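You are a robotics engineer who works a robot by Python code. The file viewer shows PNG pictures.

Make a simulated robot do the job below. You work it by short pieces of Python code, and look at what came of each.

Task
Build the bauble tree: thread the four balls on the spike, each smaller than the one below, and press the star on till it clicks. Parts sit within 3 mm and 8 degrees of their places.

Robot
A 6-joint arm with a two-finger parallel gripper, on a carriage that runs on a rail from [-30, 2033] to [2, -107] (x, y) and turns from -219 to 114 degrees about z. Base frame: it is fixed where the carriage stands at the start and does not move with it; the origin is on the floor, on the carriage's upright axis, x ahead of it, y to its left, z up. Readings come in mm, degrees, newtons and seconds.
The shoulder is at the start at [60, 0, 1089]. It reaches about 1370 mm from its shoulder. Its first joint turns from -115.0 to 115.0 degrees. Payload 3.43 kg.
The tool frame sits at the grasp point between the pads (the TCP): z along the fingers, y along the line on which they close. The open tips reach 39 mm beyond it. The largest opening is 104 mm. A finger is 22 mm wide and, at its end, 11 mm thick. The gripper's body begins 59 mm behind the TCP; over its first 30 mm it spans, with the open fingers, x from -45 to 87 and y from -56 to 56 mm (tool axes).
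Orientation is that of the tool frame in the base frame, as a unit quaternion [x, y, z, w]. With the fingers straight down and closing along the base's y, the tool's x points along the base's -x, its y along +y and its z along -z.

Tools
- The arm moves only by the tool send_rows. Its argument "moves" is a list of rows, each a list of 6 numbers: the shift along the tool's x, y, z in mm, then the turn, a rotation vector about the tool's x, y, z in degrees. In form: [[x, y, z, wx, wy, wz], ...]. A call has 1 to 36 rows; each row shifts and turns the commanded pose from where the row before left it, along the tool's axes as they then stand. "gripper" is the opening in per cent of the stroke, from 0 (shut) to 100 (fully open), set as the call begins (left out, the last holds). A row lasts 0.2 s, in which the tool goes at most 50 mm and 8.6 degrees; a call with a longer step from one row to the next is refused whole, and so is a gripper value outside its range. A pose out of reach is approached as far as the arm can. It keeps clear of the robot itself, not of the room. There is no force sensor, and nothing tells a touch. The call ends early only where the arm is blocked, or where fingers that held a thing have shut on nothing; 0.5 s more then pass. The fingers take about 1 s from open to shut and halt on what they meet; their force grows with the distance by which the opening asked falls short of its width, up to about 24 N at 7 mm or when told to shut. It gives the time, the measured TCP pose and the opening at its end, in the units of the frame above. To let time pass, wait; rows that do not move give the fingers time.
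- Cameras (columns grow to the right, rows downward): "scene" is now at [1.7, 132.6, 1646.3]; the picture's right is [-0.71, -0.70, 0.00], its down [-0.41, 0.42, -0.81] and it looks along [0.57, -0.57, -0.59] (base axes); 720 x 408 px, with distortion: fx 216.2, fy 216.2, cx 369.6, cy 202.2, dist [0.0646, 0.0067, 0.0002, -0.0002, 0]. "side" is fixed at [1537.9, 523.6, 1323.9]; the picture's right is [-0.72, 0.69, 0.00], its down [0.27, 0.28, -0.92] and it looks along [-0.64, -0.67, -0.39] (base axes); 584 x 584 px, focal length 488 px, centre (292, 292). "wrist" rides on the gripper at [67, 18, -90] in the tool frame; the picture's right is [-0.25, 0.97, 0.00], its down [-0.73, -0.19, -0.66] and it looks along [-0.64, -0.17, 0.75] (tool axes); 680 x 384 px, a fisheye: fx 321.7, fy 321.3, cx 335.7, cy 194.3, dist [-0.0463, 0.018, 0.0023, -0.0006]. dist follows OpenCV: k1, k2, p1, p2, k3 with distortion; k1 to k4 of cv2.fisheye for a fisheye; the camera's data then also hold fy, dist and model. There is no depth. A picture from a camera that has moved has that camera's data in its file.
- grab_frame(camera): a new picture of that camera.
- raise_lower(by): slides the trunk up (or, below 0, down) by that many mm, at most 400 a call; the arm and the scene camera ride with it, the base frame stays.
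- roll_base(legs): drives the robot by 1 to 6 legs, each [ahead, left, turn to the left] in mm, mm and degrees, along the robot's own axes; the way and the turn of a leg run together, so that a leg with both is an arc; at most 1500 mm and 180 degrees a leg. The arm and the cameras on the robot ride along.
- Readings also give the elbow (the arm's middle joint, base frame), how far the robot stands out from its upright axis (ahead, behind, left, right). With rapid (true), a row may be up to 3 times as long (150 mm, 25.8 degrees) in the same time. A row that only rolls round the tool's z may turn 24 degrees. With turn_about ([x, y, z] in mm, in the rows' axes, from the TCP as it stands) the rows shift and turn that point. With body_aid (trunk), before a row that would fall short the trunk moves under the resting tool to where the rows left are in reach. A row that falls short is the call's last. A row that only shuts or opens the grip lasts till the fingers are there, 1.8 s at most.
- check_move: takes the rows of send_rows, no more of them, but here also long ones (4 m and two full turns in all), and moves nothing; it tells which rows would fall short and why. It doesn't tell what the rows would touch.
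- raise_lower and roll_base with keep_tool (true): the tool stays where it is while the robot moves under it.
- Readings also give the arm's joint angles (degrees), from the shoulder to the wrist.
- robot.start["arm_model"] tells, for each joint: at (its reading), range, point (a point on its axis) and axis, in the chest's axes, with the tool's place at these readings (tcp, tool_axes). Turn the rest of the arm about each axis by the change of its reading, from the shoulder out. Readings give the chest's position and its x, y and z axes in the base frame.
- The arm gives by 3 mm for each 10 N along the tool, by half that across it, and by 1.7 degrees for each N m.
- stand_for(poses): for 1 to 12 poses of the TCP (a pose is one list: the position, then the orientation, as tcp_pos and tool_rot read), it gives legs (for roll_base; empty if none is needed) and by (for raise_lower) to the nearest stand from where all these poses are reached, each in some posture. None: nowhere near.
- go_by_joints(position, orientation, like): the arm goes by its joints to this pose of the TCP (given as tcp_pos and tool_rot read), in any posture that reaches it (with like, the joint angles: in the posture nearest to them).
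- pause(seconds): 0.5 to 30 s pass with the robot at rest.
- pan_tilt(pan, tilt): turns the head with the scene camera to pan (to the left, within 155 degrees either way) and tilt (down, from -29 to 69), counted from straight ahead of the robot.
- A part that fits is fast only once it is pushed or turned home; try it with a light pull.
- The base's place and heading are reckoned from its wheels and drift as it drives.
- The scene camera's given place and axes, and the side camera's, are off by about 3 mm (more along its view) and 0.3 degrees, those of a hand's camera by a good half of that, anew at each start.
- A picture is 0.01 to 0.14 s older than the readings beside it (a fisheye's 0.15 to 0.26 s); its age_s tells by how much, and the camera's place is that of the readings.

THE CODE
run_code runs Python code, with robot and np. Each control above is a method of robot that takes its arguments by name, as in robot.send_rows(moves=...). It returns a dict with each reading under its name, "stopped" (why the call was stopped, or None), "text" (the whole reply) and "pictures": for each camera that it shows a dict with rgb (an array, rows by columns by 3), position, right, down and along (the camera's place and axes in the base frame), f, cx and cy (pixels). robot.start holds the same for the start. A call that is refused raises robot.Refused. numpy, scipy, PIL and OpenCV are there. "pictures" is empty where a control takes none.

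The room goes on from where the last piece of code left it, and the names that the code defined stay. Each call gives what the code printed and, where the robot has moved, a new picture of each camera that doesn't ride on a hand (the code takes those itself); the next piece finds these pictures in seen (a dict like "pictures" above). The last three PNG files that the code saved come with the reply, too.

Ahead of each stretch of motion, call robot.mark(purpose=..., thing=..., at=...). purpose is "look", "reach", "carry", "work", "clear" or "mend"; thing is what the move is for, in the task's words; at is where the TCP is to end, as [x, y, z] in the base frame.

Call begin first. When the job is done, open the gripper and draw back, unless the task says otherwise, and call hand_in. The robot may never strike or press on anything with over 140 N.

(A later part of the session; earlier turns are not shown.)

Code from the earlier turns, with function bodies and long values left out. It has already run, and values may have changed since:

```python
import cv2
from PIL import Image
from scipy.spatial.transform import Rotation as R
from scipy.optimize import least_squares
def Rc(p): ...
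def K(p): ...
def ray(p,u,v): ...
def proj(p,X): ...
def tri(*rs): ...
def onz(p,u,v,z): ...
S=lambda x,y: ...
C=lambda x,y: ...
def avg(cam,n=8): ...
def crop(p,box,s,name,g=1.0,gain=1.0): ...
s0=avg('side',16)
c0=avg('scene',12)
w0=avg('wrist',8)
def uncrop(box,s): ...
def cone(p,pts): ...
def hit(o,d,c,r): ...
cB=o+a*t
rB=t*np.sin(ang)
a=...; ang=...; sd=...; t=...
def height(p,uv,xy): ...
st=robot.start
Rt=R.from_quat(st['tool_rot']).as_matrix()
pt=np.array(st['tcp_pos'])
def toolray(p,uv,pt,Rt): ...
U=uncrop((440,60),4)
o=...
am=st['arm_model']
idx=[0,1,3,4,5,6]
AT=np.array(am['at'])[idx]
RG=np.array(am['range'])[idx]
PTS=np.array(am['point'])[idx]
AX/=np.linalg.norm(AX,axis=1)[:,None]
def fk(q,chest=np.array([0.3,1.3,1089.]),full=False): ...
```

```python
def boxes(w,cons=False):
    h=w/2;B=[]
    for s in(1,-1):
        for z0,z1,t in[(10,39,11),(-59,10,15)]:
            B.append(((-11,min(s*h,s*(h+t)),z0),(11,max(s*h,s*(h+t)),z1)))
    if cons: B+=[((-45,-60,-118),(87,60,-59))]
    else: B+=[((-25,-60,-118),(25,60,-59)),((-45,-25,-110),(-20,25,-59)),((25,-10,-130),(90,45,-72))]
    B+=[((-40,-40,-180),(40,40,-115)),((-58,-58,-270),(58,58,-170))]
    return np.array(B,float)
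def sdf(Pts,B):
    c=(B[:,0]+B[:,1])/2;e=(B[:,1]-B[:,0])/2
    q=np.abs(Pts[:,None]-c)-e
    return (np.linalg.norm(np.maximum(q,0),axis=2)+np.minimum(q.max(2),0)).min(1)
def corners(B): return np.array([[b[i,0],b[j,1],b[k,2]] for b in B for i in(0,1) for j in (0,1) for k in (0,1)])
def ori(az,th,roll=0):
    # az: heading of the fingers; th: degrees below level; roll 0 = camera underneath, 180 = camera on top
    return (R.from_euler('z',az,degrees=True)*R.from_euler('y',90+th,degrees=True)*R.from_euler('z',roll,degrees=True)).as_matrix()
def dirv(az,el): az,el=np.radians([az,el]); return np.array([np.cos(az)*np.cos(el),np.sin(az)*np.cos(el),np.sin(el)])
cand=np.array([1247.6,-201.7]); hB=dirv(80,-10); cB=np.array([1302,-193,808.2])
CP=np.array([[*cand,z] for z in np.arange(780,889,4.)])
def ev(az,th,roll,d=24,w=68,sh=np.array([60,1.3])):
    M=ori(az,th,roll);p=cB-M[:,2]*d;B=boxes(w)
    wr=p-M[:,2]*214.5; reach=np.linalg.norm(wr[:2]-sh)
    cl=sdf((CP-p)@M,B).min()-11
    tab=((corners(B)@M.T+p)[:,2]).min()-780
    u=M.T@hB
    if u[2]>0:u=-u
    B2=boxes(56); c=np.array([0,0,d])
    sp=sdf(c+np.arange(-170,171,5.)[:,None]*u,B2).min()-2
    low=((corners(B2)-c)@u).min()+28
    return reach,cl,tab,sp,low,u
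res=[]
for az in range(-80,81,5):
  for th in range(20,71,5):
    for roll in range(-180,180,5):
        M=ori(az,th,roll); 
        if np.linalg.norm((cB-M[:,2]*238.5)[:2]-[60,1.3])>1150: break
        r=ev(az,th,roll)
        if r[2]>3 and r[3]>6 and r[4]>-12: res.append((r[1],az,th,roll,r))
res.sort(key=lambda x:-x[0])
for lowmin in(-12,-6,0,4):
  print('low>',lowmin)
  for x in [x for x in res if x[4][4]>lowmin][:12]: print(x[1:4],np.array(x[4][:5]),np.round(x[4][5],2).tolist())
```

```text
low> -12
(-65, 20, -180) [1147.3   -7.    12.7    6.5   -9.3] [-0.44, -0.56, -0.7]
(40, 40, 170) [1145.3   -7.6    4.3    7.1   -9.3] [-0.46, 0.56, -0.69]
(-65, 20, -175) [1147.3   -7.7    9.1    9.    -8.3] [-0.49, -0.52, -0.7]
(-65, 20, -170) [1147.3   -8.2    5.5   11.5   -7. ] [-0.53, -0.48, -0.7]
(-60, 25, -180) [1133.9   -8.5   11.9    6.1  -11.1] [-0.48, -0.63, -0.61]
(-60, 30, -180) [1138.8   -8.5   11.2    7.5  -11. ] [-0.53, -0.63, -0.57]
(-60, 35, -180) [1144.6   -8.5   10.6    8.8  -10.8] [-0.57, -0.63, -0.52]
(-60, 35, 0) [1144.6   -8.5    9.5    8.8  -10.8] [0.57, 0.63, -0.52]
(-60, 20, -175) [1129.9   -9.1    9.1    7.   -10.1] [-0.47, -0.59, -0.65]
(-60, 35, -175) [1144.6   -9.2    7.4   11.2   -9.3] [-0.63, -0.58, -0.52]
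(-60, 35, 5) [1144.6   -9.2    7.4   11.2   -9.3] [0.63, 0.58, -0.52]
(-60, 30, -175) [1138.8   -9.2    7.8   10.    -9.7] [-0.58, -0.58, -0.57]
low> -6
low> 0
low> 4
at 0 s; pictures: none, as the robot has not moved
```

```python
def edgepts(B,n=8):
    out=[]
    for b in B:
        for ax in range(3):
            o=[i for i in range(3) if i!=ax]
            for i in(0,1):
                for j in(0,1):
                    for t in np.linspace(0,1,n):
                        v=np.zeros(3);v[ax]=b[0,ax]*(1-t)+b[1,ax]*t;v[o[0]]=b[i,o[0]];v[o[1]]=b[j,o[1]];out.append(v)
    return np.array(out)
TB=np.array([[(850,-570,750),(1316,600,780)]],float)
_c={}
def ev(az,th,roll,d=26,w=66):
    if w not in _c:_c[w]=(boxes(w),edgepts(boxes(w)))
    if 56 not in _c:_c[56]=(boxes(56),corners(boxes(56)))
    B,E=_c[w]
    M=ori(az,th,roll);p=cB-M[:,2]*d
    wr=p-M[:,2]*214.5; reach=np.linalg.norm(wr[:2]-[60,1.3])
    cl=sdf((CP-p)@M,B).min()-11
    tab=sdf(E@M.T+p,TB).min()
    u=M.T@hB
    B2,E2=_c[56]; c=np.array([0,0,d])
    sp=sdf(c+np.arange(-170,171,4.)[:,None]*u,B2).min()-2
    l1=((E2-c)@u).min()+28;l2=((E2-c)@-u).min()+28
    if l2>l1:u=-u
    return reach,cl,tab,sp,max(l1,l2),u
def search():
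  res=[]
  for az in range(-80,81,5):
    for th in range(10,71,5):
      M=ori(az,th,0); wr=(cB-M[:,2]*240.5)[:2]
      if np.linalg.norm(wr-[60,max(wr[1],-105)])>1151: continue
      for roll in range(-180,180,5):
        r=ev(az,th,roll)
        res.append((min(r[1],r[2]),az,th,roll,r))
  res.sort(key=lambda x:-x[0]); return res
res=search()
for spm,lowmin in((-99,-99),(1,-20),(3,-16),(5,-14)):
  print('sp>',spm,'low>',lowmin)
  for x in [x for x in res if x[4][4]>lowmin and x[4][3]>spm][:10]: print(x[1:4],np.array(x[4][:5]),np.round(x[4][5],2).tolist())
```

```text
sp> -99 low> -99
(-5, 20, -175) [1031.7    7.3    9.9   -5.6  -23.5] [0.22, 0.97, -0.14]
(-5, 20, -180) [1031.7    6.9   13.4   -7.4  -22.3] [0.13, 0.98, -0.14]
(25, 20, -180) [1076.9    6.9   13.4   -7.9  -11.5] [-0.03, 0.81, -0.59]
(-5, 15, -180) [1025.5    8.6    6.7   -7.4  -23.6] [0.15, 0.98, -0.13]
(0, 15, -180) [1028.2   10.3    6.7   -7.   -15.4] [0.12, 0.97, -0.21]
(5, 15, -180) [1033.1    9.7    6.7   -6.3  -14. ] [0.1, 0.95, -0.29]
(10, 15, -180) [1040.     9.6    6.7   -5.4  -13.8] [0.08, 0.93, -0.37]
(15, 15, -180) [1048.9    9.9    6.7   -4.8  -13.3] [0.06, 0.89, -0.45]
(20, 15, -180) [1059.7   10.6    6.7   -7.9  -12.5] [0.04, 0.85, -0.52]
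(25, 15, -180) [1072.1    6.9    6.7   -7.9  -11.4] [0.02, 0.81, -0.59]
sp> 1 low> -20
(0, 15, -160) [1028.2    7.6    0.3    1.1  -17.5] [0.45, 0.87, -0.21]
(20, 15, -155) [1059.7    3.8   -0.9    1.4  -12.6] [0.4, 0.76, -0.52]
(25, 30, 160) [1090.4   -1.    -0.3    2.3  -11.7] [-0.4, 0.71, -0.58]
(30, 30, 165) [1102.8   -1.6    2.6    1.2  -10.9] [-0.36, 0.69, -0.64]
(15, 15, -155) [1048.9    8.3   -1.7    1.9  -13.1] [0.43, 0.78, -0.45]
(0, 15, -155) [1028.2    5.7   -2.8    3.6  -16.8] [0.52, 0.83, -0.21]
(5, 15, -155) [1033.1    9.3   -2.8    3.1  -13.2] [0.49, 0.82, -0.29]
(10, 15, -155) [1040.     8.7   -2.8    2.8  -13.3] [0.46, 0.8, -0.37]
(25, 20, -150) [1076.9   -3.    -3.     1.5  -11.7] [0.38, 0.71, -0.59]
(20, 30, 155) [1079.5   -3.    -3.     3.2  -12.2] [-0.45, 0.73, -0.51]
sp> 3 low> -16
(5, 15, -155) [1033.1    9.3   -2.8    3.1  -13.2] [0.49, 0.82, -0.29]
(20, 30, 155) [1079.5   -3.    -3.     3.2  -12.2] [-0.45, 0.73, -0.51]
(25, 30, 155) [1090.4   -0.8   -3.     4.9  -10.9] [-0.46, 0.68, -0.58]
(0, 20, -155) [1034.4    5.6   -3.1    3.1  -16. ] [0.5, 0.83, -0.22]
(30, 30, 160) [1102.8   -3.4   -0.3    3.7  -10.2] [-0.41, 0.65, -0.64]
(20, 15, -150) [1059.7    1.7   -3.5    3.9  -11.9] [0.46, 0.72, -0.52]
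(25, 15, -150) [1072.1   -2.9   -3.5    3.4  -11.1] [0.42, 0.69, -0.59]
(30, 35, 160) [1110.7   -4.    -0.1    5.8   -9.9] [-0.47, 0.63, -0.62]
(30, 35, 165) [1110.7   -4.4    2.7    3.2  -10.7] [-0.41, 0.67, -0.62]
(15, 20, -150) [1054.5    2.8   -4.5    3.2  -12.7] [0.46, 0.76, -0.45]
sp> 5 low> -14
(30, 35, 160) [1110.7   -4.    -0.1    5.8   -9.9] [-0.47, 0.63, -0.62]
(10, 15, -150) [1040.     8.2   -4.5    5.2  -12.4] [0.53, 0.76, -0.37]
(-65, 25, -155) [1149.9   -4.7   -3.2   19.3    0.1] [-0.69, -0.3, -0.66]
(-65, 20, -155) [1146.5   -5.1   -3.1   17.9   -0.8] [-0.64, -0.33, -0.7]
(-65, 15, -155) [1143.9   -5.1   -2.8   16.2   -1.7] [-0.58, -0.35, -0.73]
(30, 30, 155) [1102.8   -5.2   -3.     6.3   -9.3] [-0.47, 0.61, -0.64]
(25, 15, -145) [1072.1   -5.3   -5.3    6.   -10.3] [0.48, 0.65, -0.59]
(30, 35, 155) [1110.7   -5.4   -2.7    8.3   -8.8] [-0.52, 0.59, -0.62]
(20, 30, 150) [1079.5   -3.2   -5.6    5.8  -11.2] [-0.51, 0.69, -0.51]
(25, 30, 150) [1090.4   -3.    -5.6    7.3   -9.9] [-0.52, 0.63, -0.58]
at 0 s; pictures: none, as the robot has not moved
```

```python
ok=[x for x in res if x[4][2]>3 and x[4][3]>6 and x[4][4]>-3]
ok.sort(key=lambda x:abs(x[4][5][1]))
print(len(ok))
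for x in ok[:40]: print(x[1:4],np.array(x[4][:5]),np.round(x[4][5],2).tolist())
print('clear of candle, steep')
for x in [x for x in res if x[2]>=30][:25]: print(x[1:4],np.array(x[4][:5]),np.round(x[4][5],2).tolist())
U=uncrop((0,200),2.4)
print('wall',onz(s0,*U(105,668),0),onz(s0,*U(175,640),0), onz(c0,352,226,0),onz(c0,100,322,0))
print('chair',tri(ray(s0,*U(150,720)),ray(c0,275,195)), onz(s0,*U(148,715),470),onz(s0,*U(0,520),470),onz(s0,*U(175,775),470))
for x in (1600,1700,1800):
    o,d=ray(c0,288,146); print(o+d*(x-o[0])/d[0])
crop(c0,(150,100,420,300),5,'a.png',0.7)
```

```text
0
clear of candle, steep
(-10, 30, -165) [1048.9   -0.     2.6   -0.8  -31.1] [0.4, 0.91, -0.09]
(30, 30, 170) [1102.8   -0.     5.7   -1.1  -11.3] [-0.29, 0.71, -0.64]
(-10, 30, -170) [1048.9   -0.4    5.7   -2.3  -29.2] [0.32, 0.94, -0.09]
(-15, 30, -180) [1050.2   -0.5   12.2   -6.4  -37.7] [0.19, 0.98, -0.01]
(30, 30, 175) [1102.8   -0.5    8.9   -3.3  -11.5] [-0.23, 0.74, -0.64]
(25, 30, 160) [1090.4   -1.    -0.3    2.3  -11.7] [-0.4, 0.71, -0.58]
(-10, 30, -175) [1048.9   -1.2    8.9   -5.   -28.6] [0.24, 0.97, -0.09]
(25, 30, 165) [1090.4   -1.2    2.6   -0.2  -12.2] [-0.34, 0.75, -0.58]
(30, 30, -180) [1102.8   -1.3   12.2   -5.7  -11.5] [-0.17, 0.75, -0.64]
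(-15, 30, -175) [1050.2   -1.5    8.9   -3.5  -41.4] [0.28, 0.96, -0.01]
(-15, 30, 175) [1050.2   -1.5    8.9   -7.2  -33.4] [0.11, 0.99, -0.01]
(30, 30, 165) [1102.8   -1.6    2.6    1.2  -10.9] [-0.36, 0.69, -0.64]
(-5, 30, -160) [1049.4   -1.6   -0.3    0.5  -22.3] [0.44, 0.89, -0.16]
(25, 30, 170) [1090.4   -1.6    5.7   -2.7  -12.5] [-0.27, 0.77, -0.58]
(-10, 30, -160) [1048.9   -1.7   -0.3    1.8  -33.4] [0.48, 0.87, -0.09]
(-5, 30, -165) [1049.4   -1.9    2.6   -1.6  -22.4] [0.36, 0.92, -0.16]
(-10, 30, -180) [1048.9   -1.9   12.2   -7.5  -27.5] [0.15, 0.98, -0.09]
(30, 30, -175) [1102.8   -2.1   11.3   -8.4  -11.2] [-0.1, 0.77, -0.64]
(35, 30, -180) [1116.4   -2.1   12.2   -3.9  -10.3] [-0.2, 0.7, -0.69]
(25, 30, 175) [1090.4   -2.2    8.9   -4.5  -12.6] [-0.2, 0.79, -0.58]
(-5, 30, -170) [1049.4   -2.3    5.7   -3.6  -22.1] [0.28, 0.95, -0.16]
(-10, 30, 175) [1048.9   -2.6    8.9   -7.2  -25.9] [0.06, 0.99, -0.09]
(-15, 30, -170) [1050.2   -2.7    5.7   -2.   -44.6] [0.36, 0.93, -0.01]
(-5, 30, -175) [1049.4   -2.8    8.9   -6.5  -21.2] [0.19, 0.97, -0.16]
(25, 30, -180) [1090.4   -2.9   12.2   -7.5  -12.4] [-0.13, 0.81, -0.58]
wall [ 1244.7 -1106.4     0. ] [ 1144.  -1092.8     0. ] [ 1416.1 -1010.4     0. ] [1925.9  836.9    0. ]
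chair (array([1400. , -269.4,  704.7]), [69.7, 69.7]) [1340.4 -437.4  470. ] [1356.  -857.6  470. ] [1348.6 -350.9  470. ]
[1600.  -578.   998.6]
[1700.  -622.4  958.1]
[1800.  -666.9  917.6]
at 0 s; pictures: a.png
```

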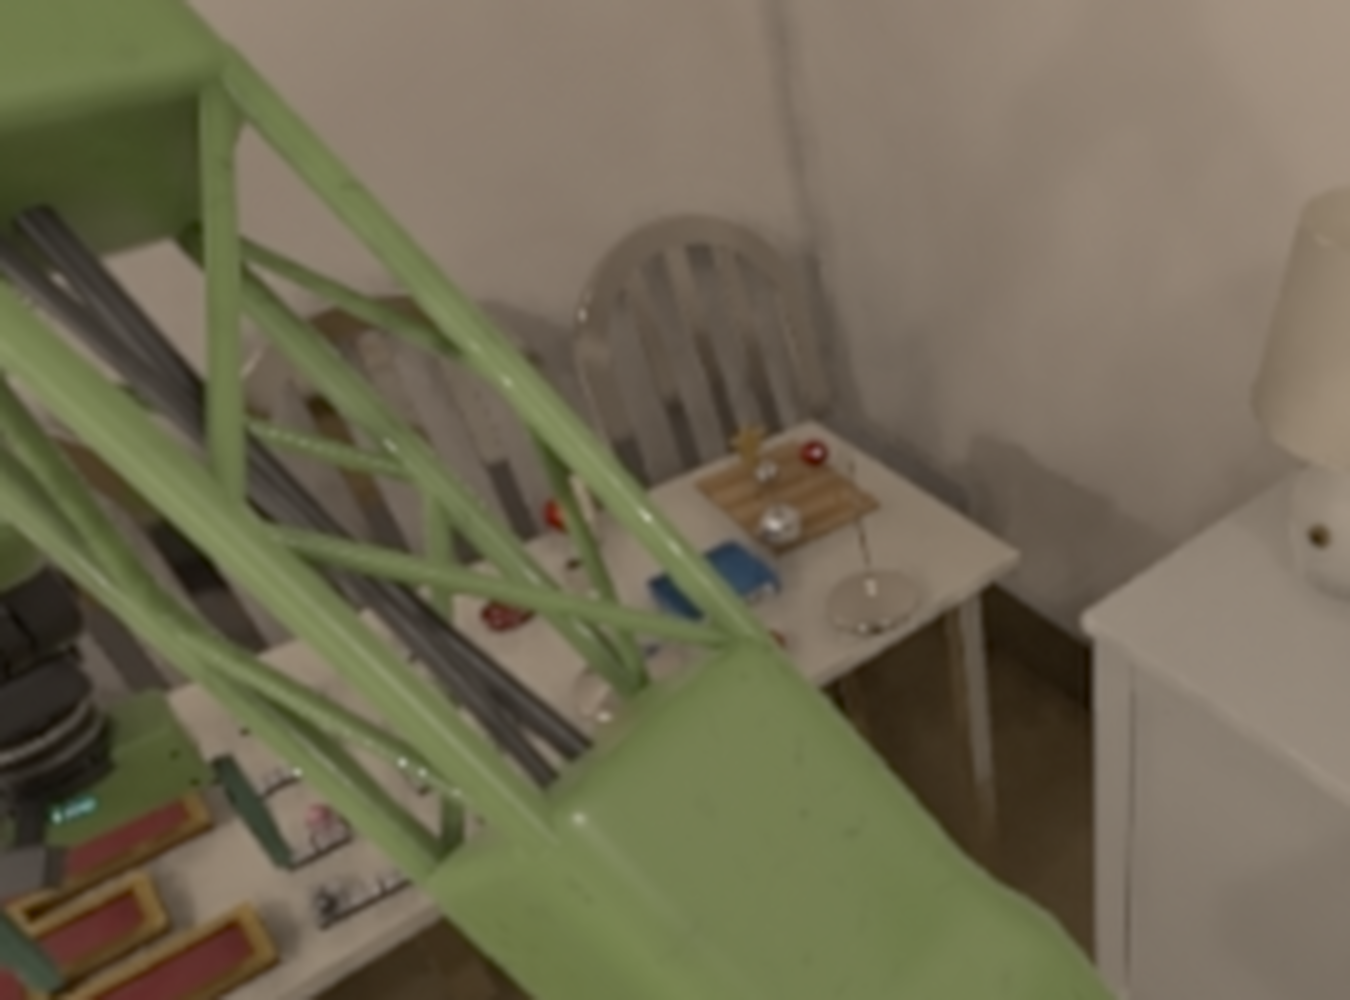

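```python
from scipy.spatial.transform import Slerp
from scipy.interpolate import PchipInterpolator, CubicSpline
from scipy.ndimage import gaussian_filter1d
class G: pass
g=G(); g.r=robot.start; g.cp=np.array(st['tcp_pos']); g.cR=R.from_quat(st['tool_rot']).as_matrix()
def meas(r=None):
    r=r or g.r; return np.array(r['tcp_pos'],float),R.from_quat(r['tool_rot']).as_matrix()
def qnow(): return np.array(g.r['joint angles'])[idx]
def ik(p,M,q0,chest=None):
    chest=np.array(g.r['chest position']) if chest is None else chest
    def f(q):
        a,b=fk(q,chest); return np.r_[a-p,200*R.from_matrix(b@M.T).as_rotvec(),1e-3*(q-q0)]
    s=least_squares(f,q0,method='lm'); return s.x,np.linalg.norm(s.fun[:6])
def path(wps,v=42,w=7.8,sm=1.2,start=None,acc=2.5):
    # smooth path through way points (pos,R), corners rounded; eased at both ends
    wps=[start or (g.cp,g.cR)]+list(wps)
    Ps=np.array([a for a,b in wps],float); Rs=R.from_matrix([b for a,b in wps])
    dt=np.maximum(np.linalg.norm(np.diff(Ps,axis=0),axis=1)/v,np.degrees((Rs[:-1].inv()*Rs[1:]).magnitude())/w)+1e-6
    T=np.r_[0,np.cumsum(dt)]; L=T[-1]
    a=min(acc,max(L,1)); n=int(np.ceil(L+a)); 
    tt=np.linspace(0,n,n*20+1); vel=np.clip(np.minimum(tt,n-tt)/a,0,1); s=np.r_[0,np.cumsum(vel[1:]+vel[:-1])]; s=s/s[-1]*L
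    u=np.linspace(0,L,400); X=np.stack([np.interp(u,T,Ps[:,i]) for i in range(3)],1); Q=Slerp(T,Rs)(np.clip(u,0,L)).as_quat()
    for i in range(1,len(Q)):
        if Q[i]@Q[i-1]<0:Q[i]*=-1
    Y=np.c_[X,Q]
    if len(wps)>2 and sm>0:
        Z=np.r_[2*Y[0]-Y[:0:-1],Y,2*Y[-1]-Y[-2::-1]]; Y=gaussian_filter1d(Z,min(sm*0.5/L*400,90),axis=0)[399:799]
    Y=np.stack([np.interp(s[20::20],u,Y[:,i]) for i in range(7)],1)
    out=[(y[:3],R.from_quat(y[3:]).as_matrix()) for y in Y]; out[-1]=(Ps[-1],Rs[-1].as_matrix()); return out
def rows(poses,start=None):
    p,M=start or (g.cp,g.cR); out=[]
    for a,b in poses:
        out.append([*map(float,M.T@(a-p)),*map(float,R.from_matrix(M.T@b).as_rotvec(degrees=True))]); p,M=a,b
    return out
def col(x,y,z0,z1): return np.array([[x,y,z] for z in np.linspace(z0,z1,max(2,int((z1-z0)/5)))])
def ring(x,y,z,r): return np.array([[x+r*np.cos(t),y+r*np.sin(t),z] for t in np.linspace(0,6.28,24)])
def poly(c): c=np.array(c,float); return np.concatenate([np.linspace(c[i],c[(i+1)%len(c)],25) for i in range(len(c))])
U=uncrop((0,200),2.4)
trayc=[onz(s0,*U(*q),806) for q in [(483,408),(581,365),(503,323),(407,369)]]; print(np.array(trayc))
print('cup top',height(s0,U(429,461),(1175.8,-155.5)),'sideboard',tri(ray(s0,*U(655,152)),ray(c0,366.5,224)))
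OB={'candle':(col(*cand,780,886),11),'cup':(ring(1176,-155.5,817,17),0),'stick':(col(978,-112,780,905),20),'spike':(col(900,-380,794,992),2),'stand':(ring(900,-380,794,53),0),'tray':(poly(trayc),0),
 'S1':(np.array([[1077,-370,815.]]),25),'R2':(np.array([[1195,-497,811.]]),21),'S3':(np.array([[1200,-424,808.]]),17),'star':(np.array([[1253,-435,830.]]),30),'board':(poly([(1058,-509,790),(1061,-348,790),(1280,-351,790),(1277,-512,790)]),0),
 'sideboard':(poly([(640,-540,880),(0,-540,880),(0,-1000,880),(640,-1000,880)]),0)}
def check(poses,w,q=None,skip=(),chest=None,show=4):
    q=qnow() if q is None else q; B=boxes(w); E=corners(B); best={}; mx=0
    for i,(p,M) in enumerate(poses):
        q1,e=ik(p,M,q,chest); mx=max(mx,np.abs(q1-q).max()); q=q1
        J=fk(q,np.array(g.r['chest position']) if chest is None else chest,True)[2]
        bad=e>1 or (q<RG[:,0]).any() or (q>RG[:,1]).any()
        if bad or (show and i%show==0) or i==len(poses)-1: print(i,p,q,'BAD' if bad else '')
        for k,(X,r) in OB.items():
            if k in skip: continue
            c=sdf((X-p)@M,B).min()-r
            a,b=J[4],J[4]+(J[3]-J[4])*1.5; t=np.clip((X-a)@(b-a)/((b-a)@(b-a)),0,1); c2=np.linalg.norm(X-a-t[:,None]*(b-a),axis=1).min()-r-65
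            best[k]=min(best.get(k,(1e9,)),(round(c),i,'hand'),(round(c2),i,'arm'))
        best['table']=min(best.get('table',(1e9,)),(round(sdf(E@M.T+p,TB).min()),i))
    print('n',len(poses),'max joint step',round(mx,1),{k:v for k,v in best.items() if v[0]<60}); return q
def run(poses,grip=None,**kw):
    rs=rows(poses)
    if grip is not None: kw['gripper']=float(np.clip(grip/1.04,0,100))
    r=robot.send_rows(moves=rs,**kw); g.r=r; g.cp,g.cR=poses[-1]
    p,M=meas()
    print('stopped',r['stopped'],'t',r['clock'],'tcp',p,'err',p-g.cp,np.round(R.from_matrix(M@g.cR.T).as_rotvec(degrees=True),2).tolist(),'width',r['width'],'q',qnow(),'chest',r['chest position'])
    return r
M1=ori(18,20,180); pG=cB-M1[:,2]*28
s1=pG-dirv(18,0)*80+[0,0,130]
Mmid=ori(90,70,180)
Mmid=Slerp([0,1],R.from_matrix([ori(100,90,180),ori(60,20,180)]))(0.35).as_matrix()
pl=path([(np.array([965,20,1075.]),Mmid),(s1,M1)],sm=5)
q=check(pl,80,show=2)
print(robot.check_move(moves=rows(pl))['text'])
q=check(path([(pG,M1)],start=(s1,M1)),72,q)
```

```text
[[1095.5 -202.9  806. ]
 [ 992.9 -202.9  806. ]
 [ 997.2 -316.2  806. ]
 [1107.7 -302.6  806. ]]
cup top [1175.  -155.1  815.3] sideboard (array([ 647. , -492.9,  845. ]), [1.7, 1.7])
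0 [ 744.9  237.8 1040.5] [-18.9  35.9 112.2   0.8  32.   19.7] 
2 [ 773.2  209.9 1044.9] [-15.2  36.7 109.4   6.8  34.7  22.4] 
4 [ 809.6  173.8 1050.6] [-10.6  37.9 105.6  13.6  38.1  27.5] 
6 [ 846.   137.8 1056.3] [ -6.5  39.2 101.8  19.5  41.1  34.1] 
8 [ 882.6  101.5 1061.5] [-2.6 40.7 97.9 24.9 43.6 41.7] 
10 [ 919.8   64.5 1064.5] [ 0.9 42.4 94.2 30.6 45.  49.3] 
12 [ 958.9   25.1 1061.8] [ 4.4 44.5 90.9 37.9 44.9 54.9] 
14 [1000.9  -17.9 1050. ] [ 7.9 47.1 88.3 48.8 43.  56. ] 
16 [1045.4  -63.9 1030.4] [11.1 50.5 86.  63.7 40.8 52.6] 
18 [1091.2 -111.6 1006.7] [13.7 54.5 83.2 81.2 39.6 46.8] 
20 [1137.4 -159.6  982. ] [15.6 58.9 79.5 99.1 39.5 41.5] 
22 [1182.4 -206.6  957.7] [ 16.7  63.7  74.5 115.8  39.6  38.1] 
24 [1200.9 -225.9  947.8] [ 17.   65.7  71.9 122.2  39.5  37.3] 
n 25 max joint step 9.0 {'candle': (42, 24, 'hand'), 'spike': (57, 23, 'hand')}
every row is in reach
0 [1204.3 -224.8  942. ] [ 16.8  66.3  71.3 122.2  39.4  37.4] 
4 [1263.5 -205.5  840.9] [ 14.9  77.   56.9 120.4  36.3  41.4] 
6 [1277.  -201.1  817.8] [ 14.5  79.7  52.6 119.1  35.3  43.5] 
n 7 max joint step 4.5 {'candle': (8, 6, 'hand'), 'cup': (1, 6, 'hand'), 'tray': (15, 6, 'hand'), 'S1': (24, 6, 'hand'), 'board': (49, 6, 'hand'), 'table': (14, 6)}
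at 0 s; pictures: scene, side
```

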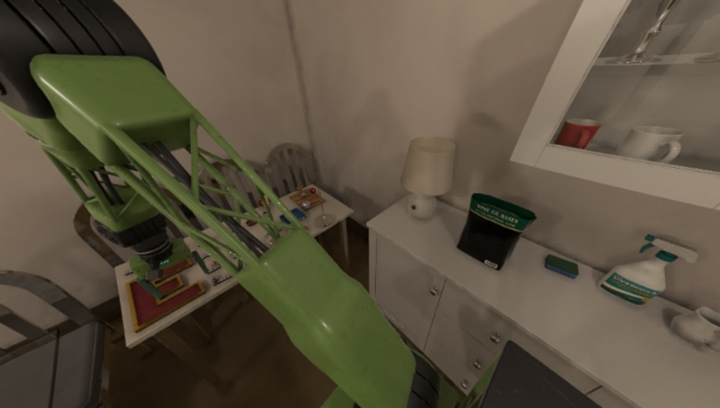

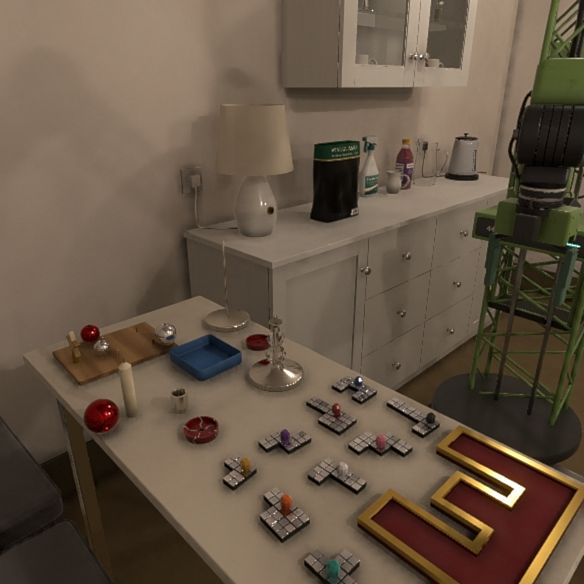

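```python
OB['sideboard']=(poly([(647,-493,845),(0,-493,845),(0,-1000,845),(647,-1000,845)]),0)
cam_t=Rt.T@(w0['position']-pt); cam_R=Rt.T@Rc(w0)
def vcam(p,M,base=None,t=None,Rr=None):
    c=dict(base or w0); Q=M@(cam_R if Rr is None else Rr); c.update(position=p+M@(cam_t if t is None else t),right=Q[:,0],down=Q[:,1],along=Q[:,2]); return c
for i in range(12,25,1):
    c=vcam(*pl[i]); v=c['position']-cB
    print(i,proj(c,cB),proj(c,[900,-380,992]),proj(c,[1253,-435,830]),round(np.linalg.norm(v)),np.degrees(np.arccos(hB@v/np.linalg.norm(v))).round())
```

```text
12 [564.2 231.7] [353.3 479.3] [533.3 356.1] 556 78.0
13 [569.9 207.7] [373.  490.6] [555.6 343.1] 529 80.0
14 [569.2 184.8] [390.4 505.1] [574.5 329.8] 501 82.0
15 [562.4 164.1] [405.9 523.3] [590.2 316.4] 472 85.0
16 [549.9 146.1] [420.3 545.6] [603.2 302.8] 444 88.0
17 [532.1 131.6] [434.1 572. ] [613.7 289. ] 416 91.0
18 [509.8 121.3] [447.8 603.2] [621.7 274.9] 390 95.0
19 [483.4 116. ] [461.7 639.9] [627.4 260.9] 365 99.0
20 [453.6 116.6] [475.9 683.1] [630.9 247.3] 342 103.0
21 [421.3 124. ] [490.5 733.5] [632.3 234.8] 321 108.0
22 [389.1 137.9] [504.1 788.1] [632.  224.6] 302 113.0
23 [368.4 150.3] [512.  825.1] [631.2 219.3] 292 117.0
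24 [361.5 155. ] [514.4 837.8] [630.8 217.8] 289 118.0
at 0 s; pictures: none, as the robot has not moved
```

```python
robot.mark(purpose='reach',thing='largest ball',at=[float(x) for x in pG])
r=run(pl,grip=78)
print(r['text'])
def shot(n=6):
    p=avg('wrist',n); p['tp'],p['tR']=meas(); p['w']=g.r['width']; return p
w1=shot()
crop(w1,(0,0,680,384),2,'a.png',0.7)
crop(w1,(300,100,440,270),7,'b.png',0.6)
```

```text
stopped None t 5.5 tcp [1200.9 -224.4  946.5] err [ 0.   1.5 -1.3] [0.24, -0.08, 0.14] width 78.1 q [ 16.8  65.8  72.  122.4  39.7  37.3] chest [0.2, 1.3, 1089.0]
clock: 5.5
tcp_pos: [1200.9, -224.4, 946.5]
tool_rot: [0.808, 0.128, 0.567, -0.092]
width: 78.1
joint angles: [16.8, 65.8, 0.0, 72.0, 122.4, 39.7, 37.3]
elbow: [680.5, -190.4, 1330.9]
joints allow a turn about the tool's z of: [130.0, -210.0]
trunk travel left (down, up): [-704.0, 286.0]
robot x, y, heading: [-1.6, -0.0, 0.0]
stands out: [1250.0, 308.0, 2265.0, 359.0]
chest position: [0.2, 1.3, 1089.0]
chest axes: [[1.0, 0.0, 0.0001], [0.0, 1.0, 0.0], [-0.0001, 0.0, 1.0]]
head pan, tilt: [-45.2, 36.0]
at 5 s; pictures: scene, side, a.png, b.png
```

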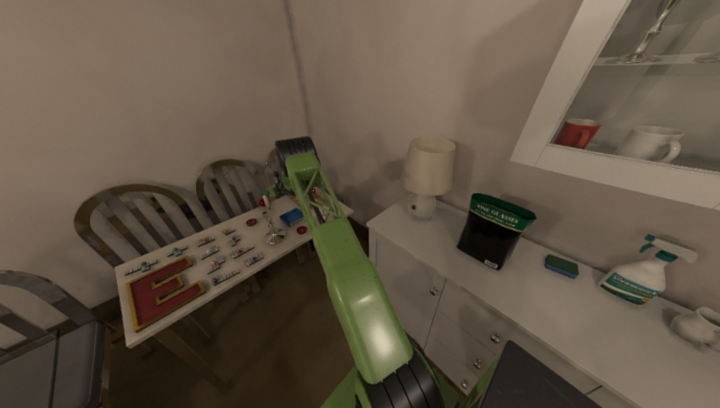

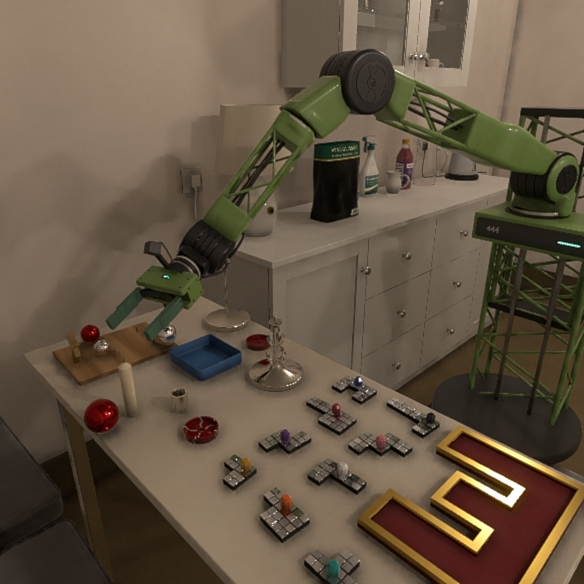

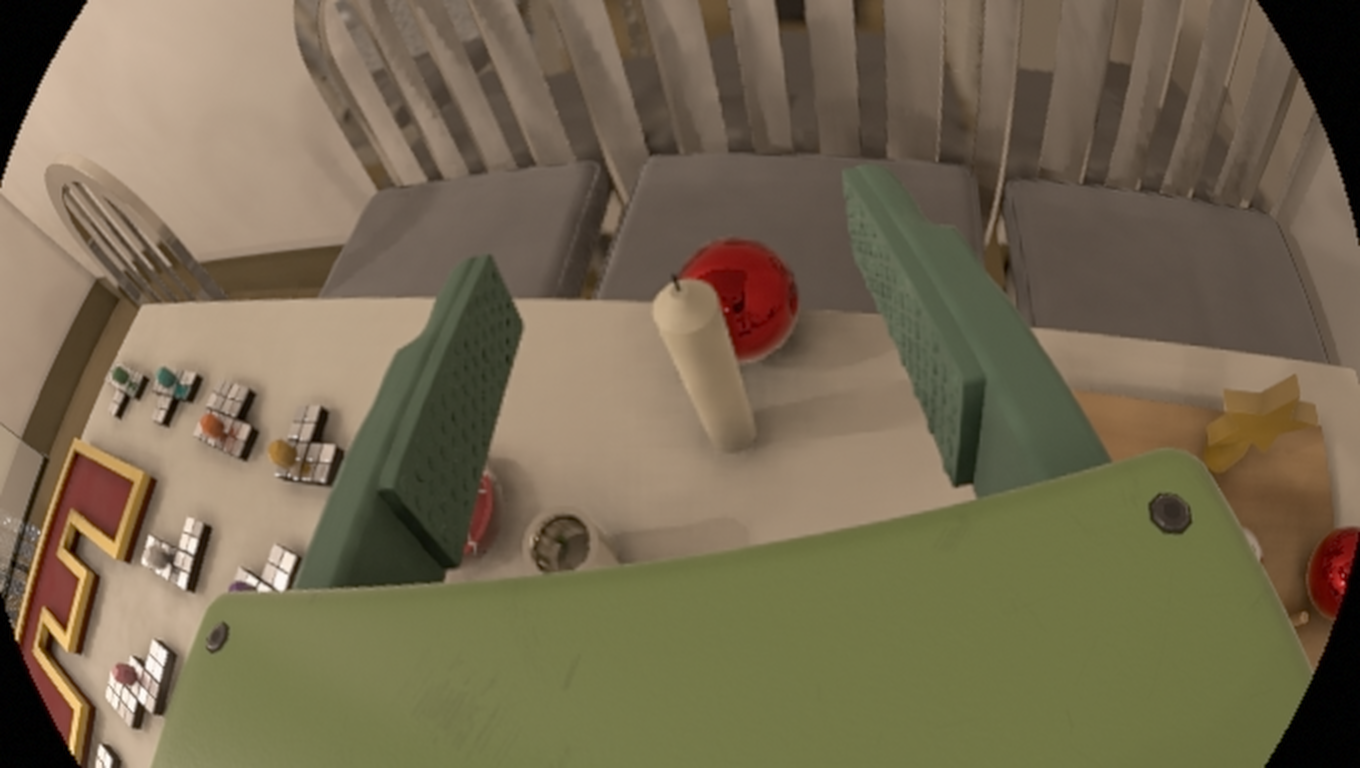

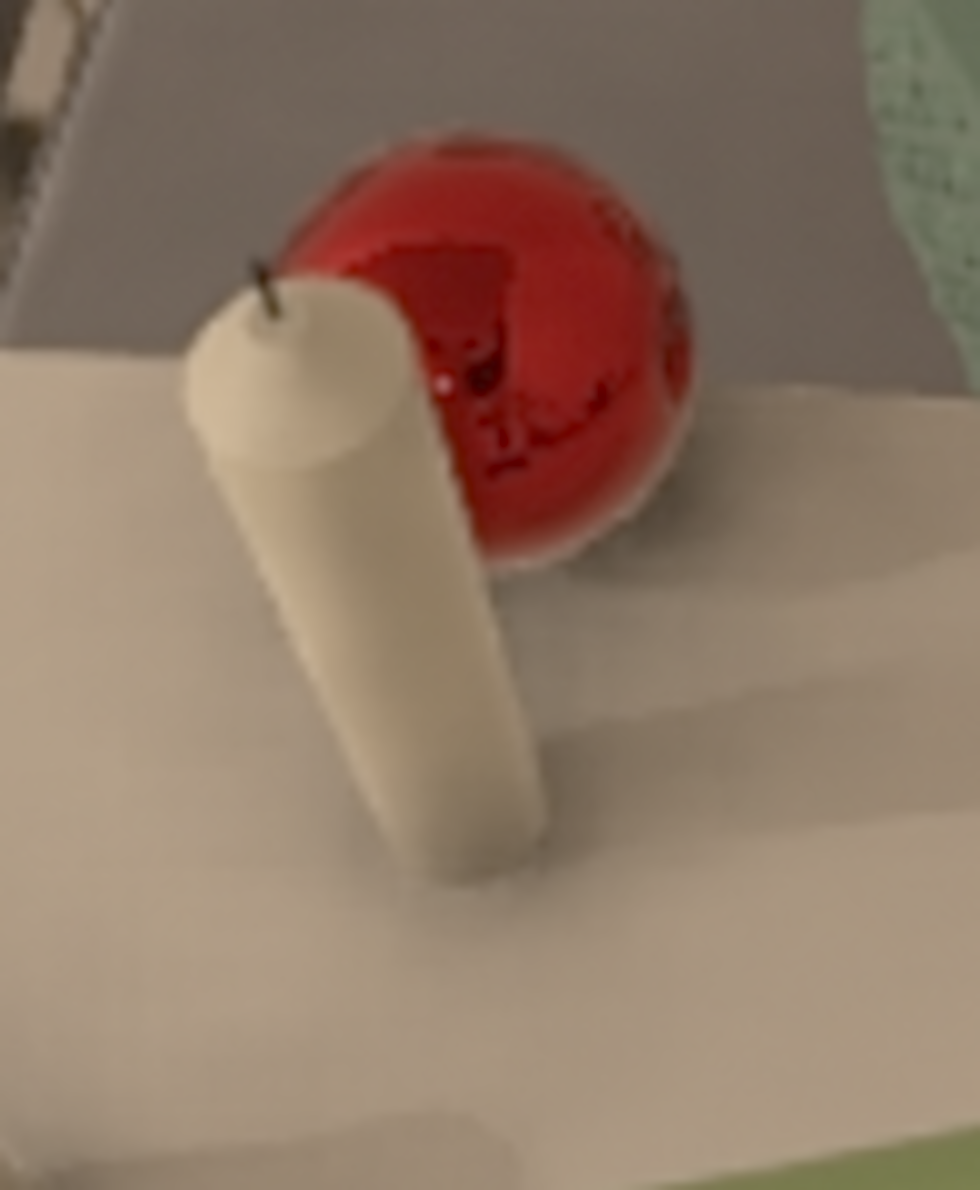

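```python
from scipy.ndimage import map_coordinates
def basis(a):
    e1=np.cross(a,[0,0,1.]);e1/=np.linalg.norm(e1);return e1,np.cross(a,e1)
def fitsphere(p,c0_,r,span=4,iters=3,red=False,mask=None,thr=2.0):
    o=p['position'];a=(c0_-o);t=np.linalg.norm(a);a=a/t;ang=np.arcsin(r/t); I=p['f32']
    for it in range(iters):
        e1,e2=basis(a);ph=np.linspace(0,2*np.pi,180,endpoint=False);off=np.arange(-span,span+.01,.125)/p['f'];D=[];
        for f in ph:
            dd=np.cos(ang+off)[:,None]*a+np.sin(ang+off)[:,None]*(np.cos(f)*e1+np.sin(f)*e2)
            uv=proj(p,o+dd*100)
            if uv.min()<1 or uv[:,0].max()>I.shape[1]-2 or uv[:,1].max()>I.shape[0]-2: continue
            if mask is not None and not mask(*uv[len(uv)//2]): continue
            v=np.stack([map_coordinates(I[...,k],[uv[:,1],uv[:,0]],order=1) for k in range(3)],1)
            gr=gaussian_filter1d(v,4,axis=0,order=1,mode='nearest')*8
            s=gr[:,1]+gr[:,2] if red else np.linalg.norm(gr,axis=1)
            if red and v[0,0]<1.45*v[0,1]: continue
            j=s.argmax()
            if s[j]>thr and 2<j<len(s)-3: D.append(dd[j])
        D=np.array(D);rng=np.random.default_rng(0);best=None
        for k in range(400):
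            s=D[rng.choice(len(D),3,replace=False)]
            try:n=np.linalg.solve(s,np.ones(3))
            except: continue
            aa=n/np.linalg.norm(n);an=np.arccos(min(1,1/np.linalg.norm(n)));inl=np.abs(np.arccos(np.clip(D@aa,-1,1))-an)*p['f']<.6
            if best is None or inl.sum()>best.sum():best=inl
        n=np.linalg.lstsq(D[best],np.ones(best.sum()),rcond=None)[0];a=n/np.linalg.norm(n);ang=np.arccos(D[best]@a).mean();span=max(2,span*.6)
    return a,ang,int(best.sum()),proj(p,o+D[best]*100)
def overlay(p,box,s,name,pts=(),g_=0.7,col_=(0,255,0),more=()):
    a=crop(p,box,s,None,g_).copy()
    for P_,c in [(pts,col_)]+list(more):
        for u,v in np.array(P_).reshape(-1,2): cv2.circle(a,(int(round((u+.5-box[0])*s-.5)),int(round((v+.5-box[1])*s-.5))),1,c,-1)
    if name: Image.fromarray(a).save(name)
    return a
U=uncrop((300,100),7)
a,ang,sd=cone(w1,[U(*q) for q in [(470,135),(600,172),(680,270),(695,370),(650,490),(520,570),(330,185)]])
o=w1['position']; a,ang,n,pp=fitsphere(w1,o+a*28/np.sin(ang),28,red=True)
t=(o[2]-780)/(np.sin(ang)-a[2]); print('on table',o+a*t,t*np.sin(ang),n,'r=28',o+a*28/np.sin(ang))
a2,ang2,n2,_=fitsphere(s0,cB,28,2,red=True); X,e=tri((o,a),(s0['position'],a2)); print('tri',X,e,np.linalg.norm(X-o)*np.sin(ang),np.linalg.norm(X-s0['position'])*np.sin(ang2))
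cB1=o+a*t; h=hit(*ray(w1,*U(677,338)),cB1,t*np.sin(ang))-cB1; print('hole',h,np.degrees(np.arctan2(h[1],h[0])),np.degrees(np.arcsin(h[2]/28)))
Us=uncrop((55,312),10)
print('wick top',tri(ray(w1,*U(255,262)),ray(s0,*Us(686,466))),'wick root',tri(ray(w1,*U(274,318)),ray(s0,*Us(691,507))),'shoulder',tri(ray(w1,*U(301,372)),ray(s0,*Us(697,541))),'foot',onz(w1,*U(466,820),780))
print('cup',tri(ray(w1,280,271),ray(s0,*uncrop((0,200),2.4)(429,461))))
print('edge',onz(w1,*U(50,348),780),onz(w1,*U(900,393),780),onz(w1,70,152.5,780))
s1p=avg('side',8)
pm,Mm=meas()
overlay(s1p,(90,200,250,350),7,'a.png',proj(s1p,edgepts(boxes(78),14)@Mm.T+pm))
overlay(w1,(300,100,440,270),6,'b.png',pp)
crop(w1,(585,170,680,260),10,'c.png',0.7)
```

```text
on table [1310.  -194.4  807.4] 27.441983492618487 100 r=28 [1313.3 -193.   802.7]
tri [1304.9 -194.2  810.9] [2.6, 2.6] 26.921561032806455 27.653061962901745
hole [ -1.  -26.8   5.7] -92.05782423009568 11.642663832462567
wick top (array([1251.1, -198.8,  898.4]), [3.1, 3.1]) wick root (array([1251.3, -198.5,  890.4]), [2.9, 2.9]) shoulder (array([1250.9, -199.3,  883.1]), [2.9, 2.9]) foot [1255.5 -198.3  780. ]
cup (array([1182.5, -149. ,  820.8]), [3.7, 3.7])
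edge [1325.2 -120.6  780. ] [1325.5 -248.1  780. ] [1319.1  476.3  780. ]
at 5 s; pictures: a.png, b.png, c.png
```

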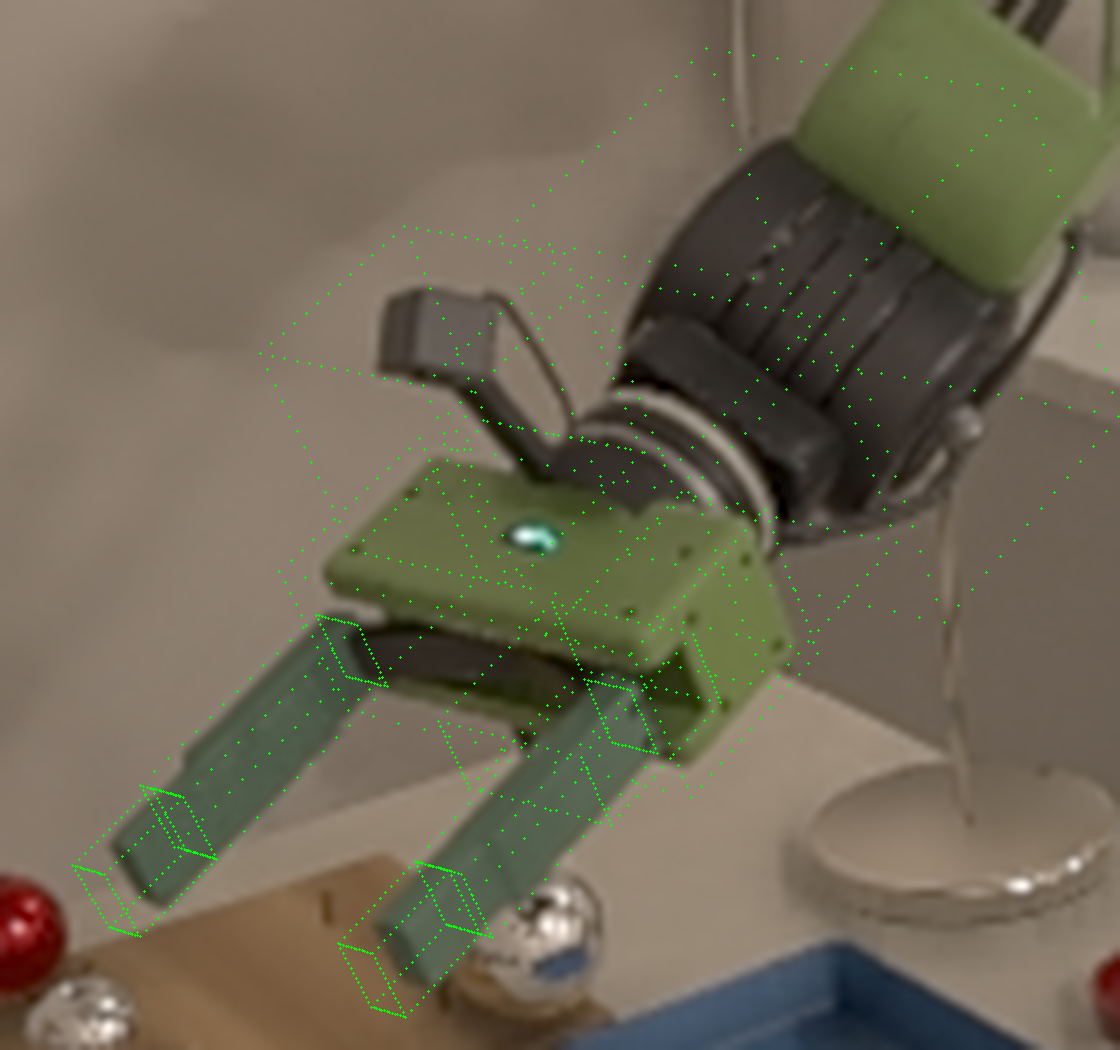

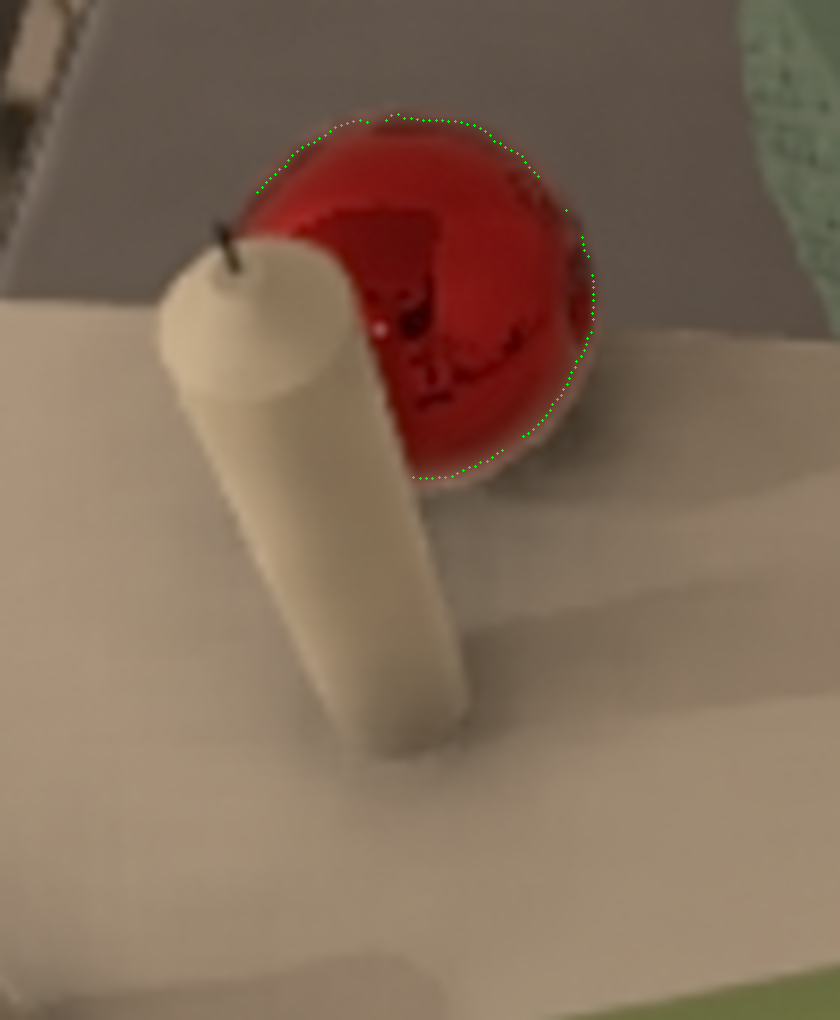

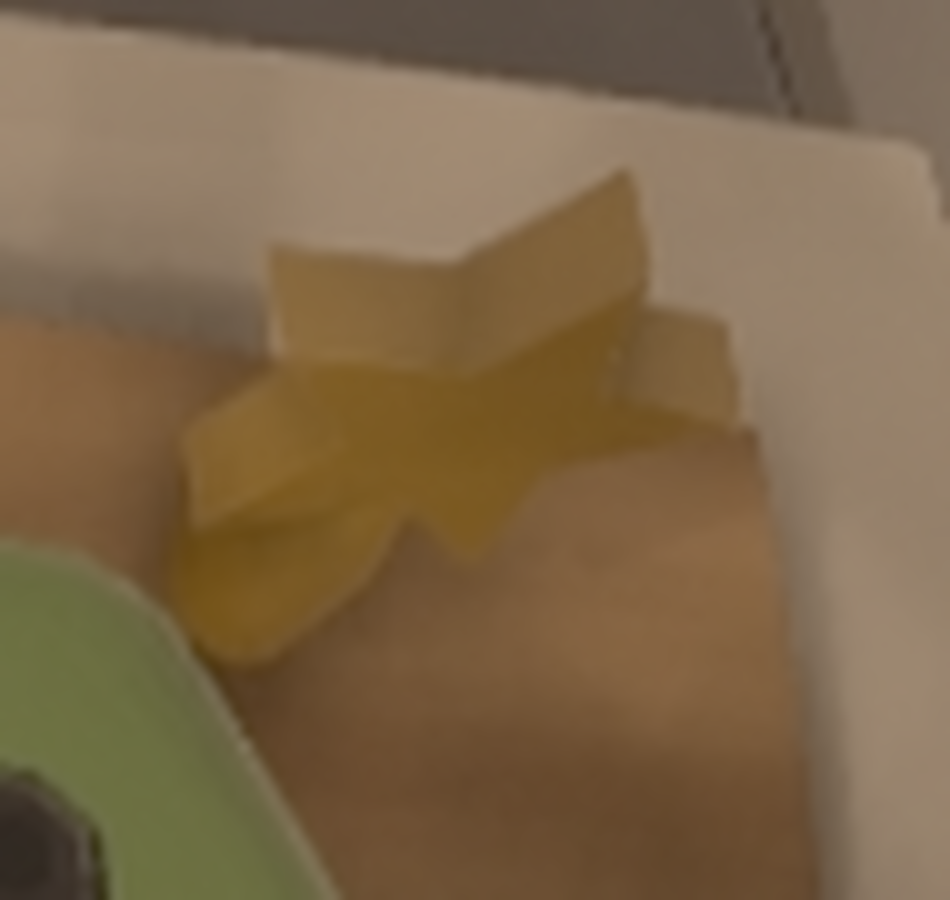

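```python
def grid(p,box,s,name,g_=0.7,step=10):
    a=crop(p,box,s,None,g_).copy()
    Image.fromarray(a).save(name)
crop(s0,(210,360,584,584),4,'a.png',0.7)
crop(w1,(0,140,190,384),5,'b.png',0.8)
crop(w0,(220,70,530,290),5,'c.png',0.8)
```

```text
at 5 s; pictures: a.png, b.png, c.png
```

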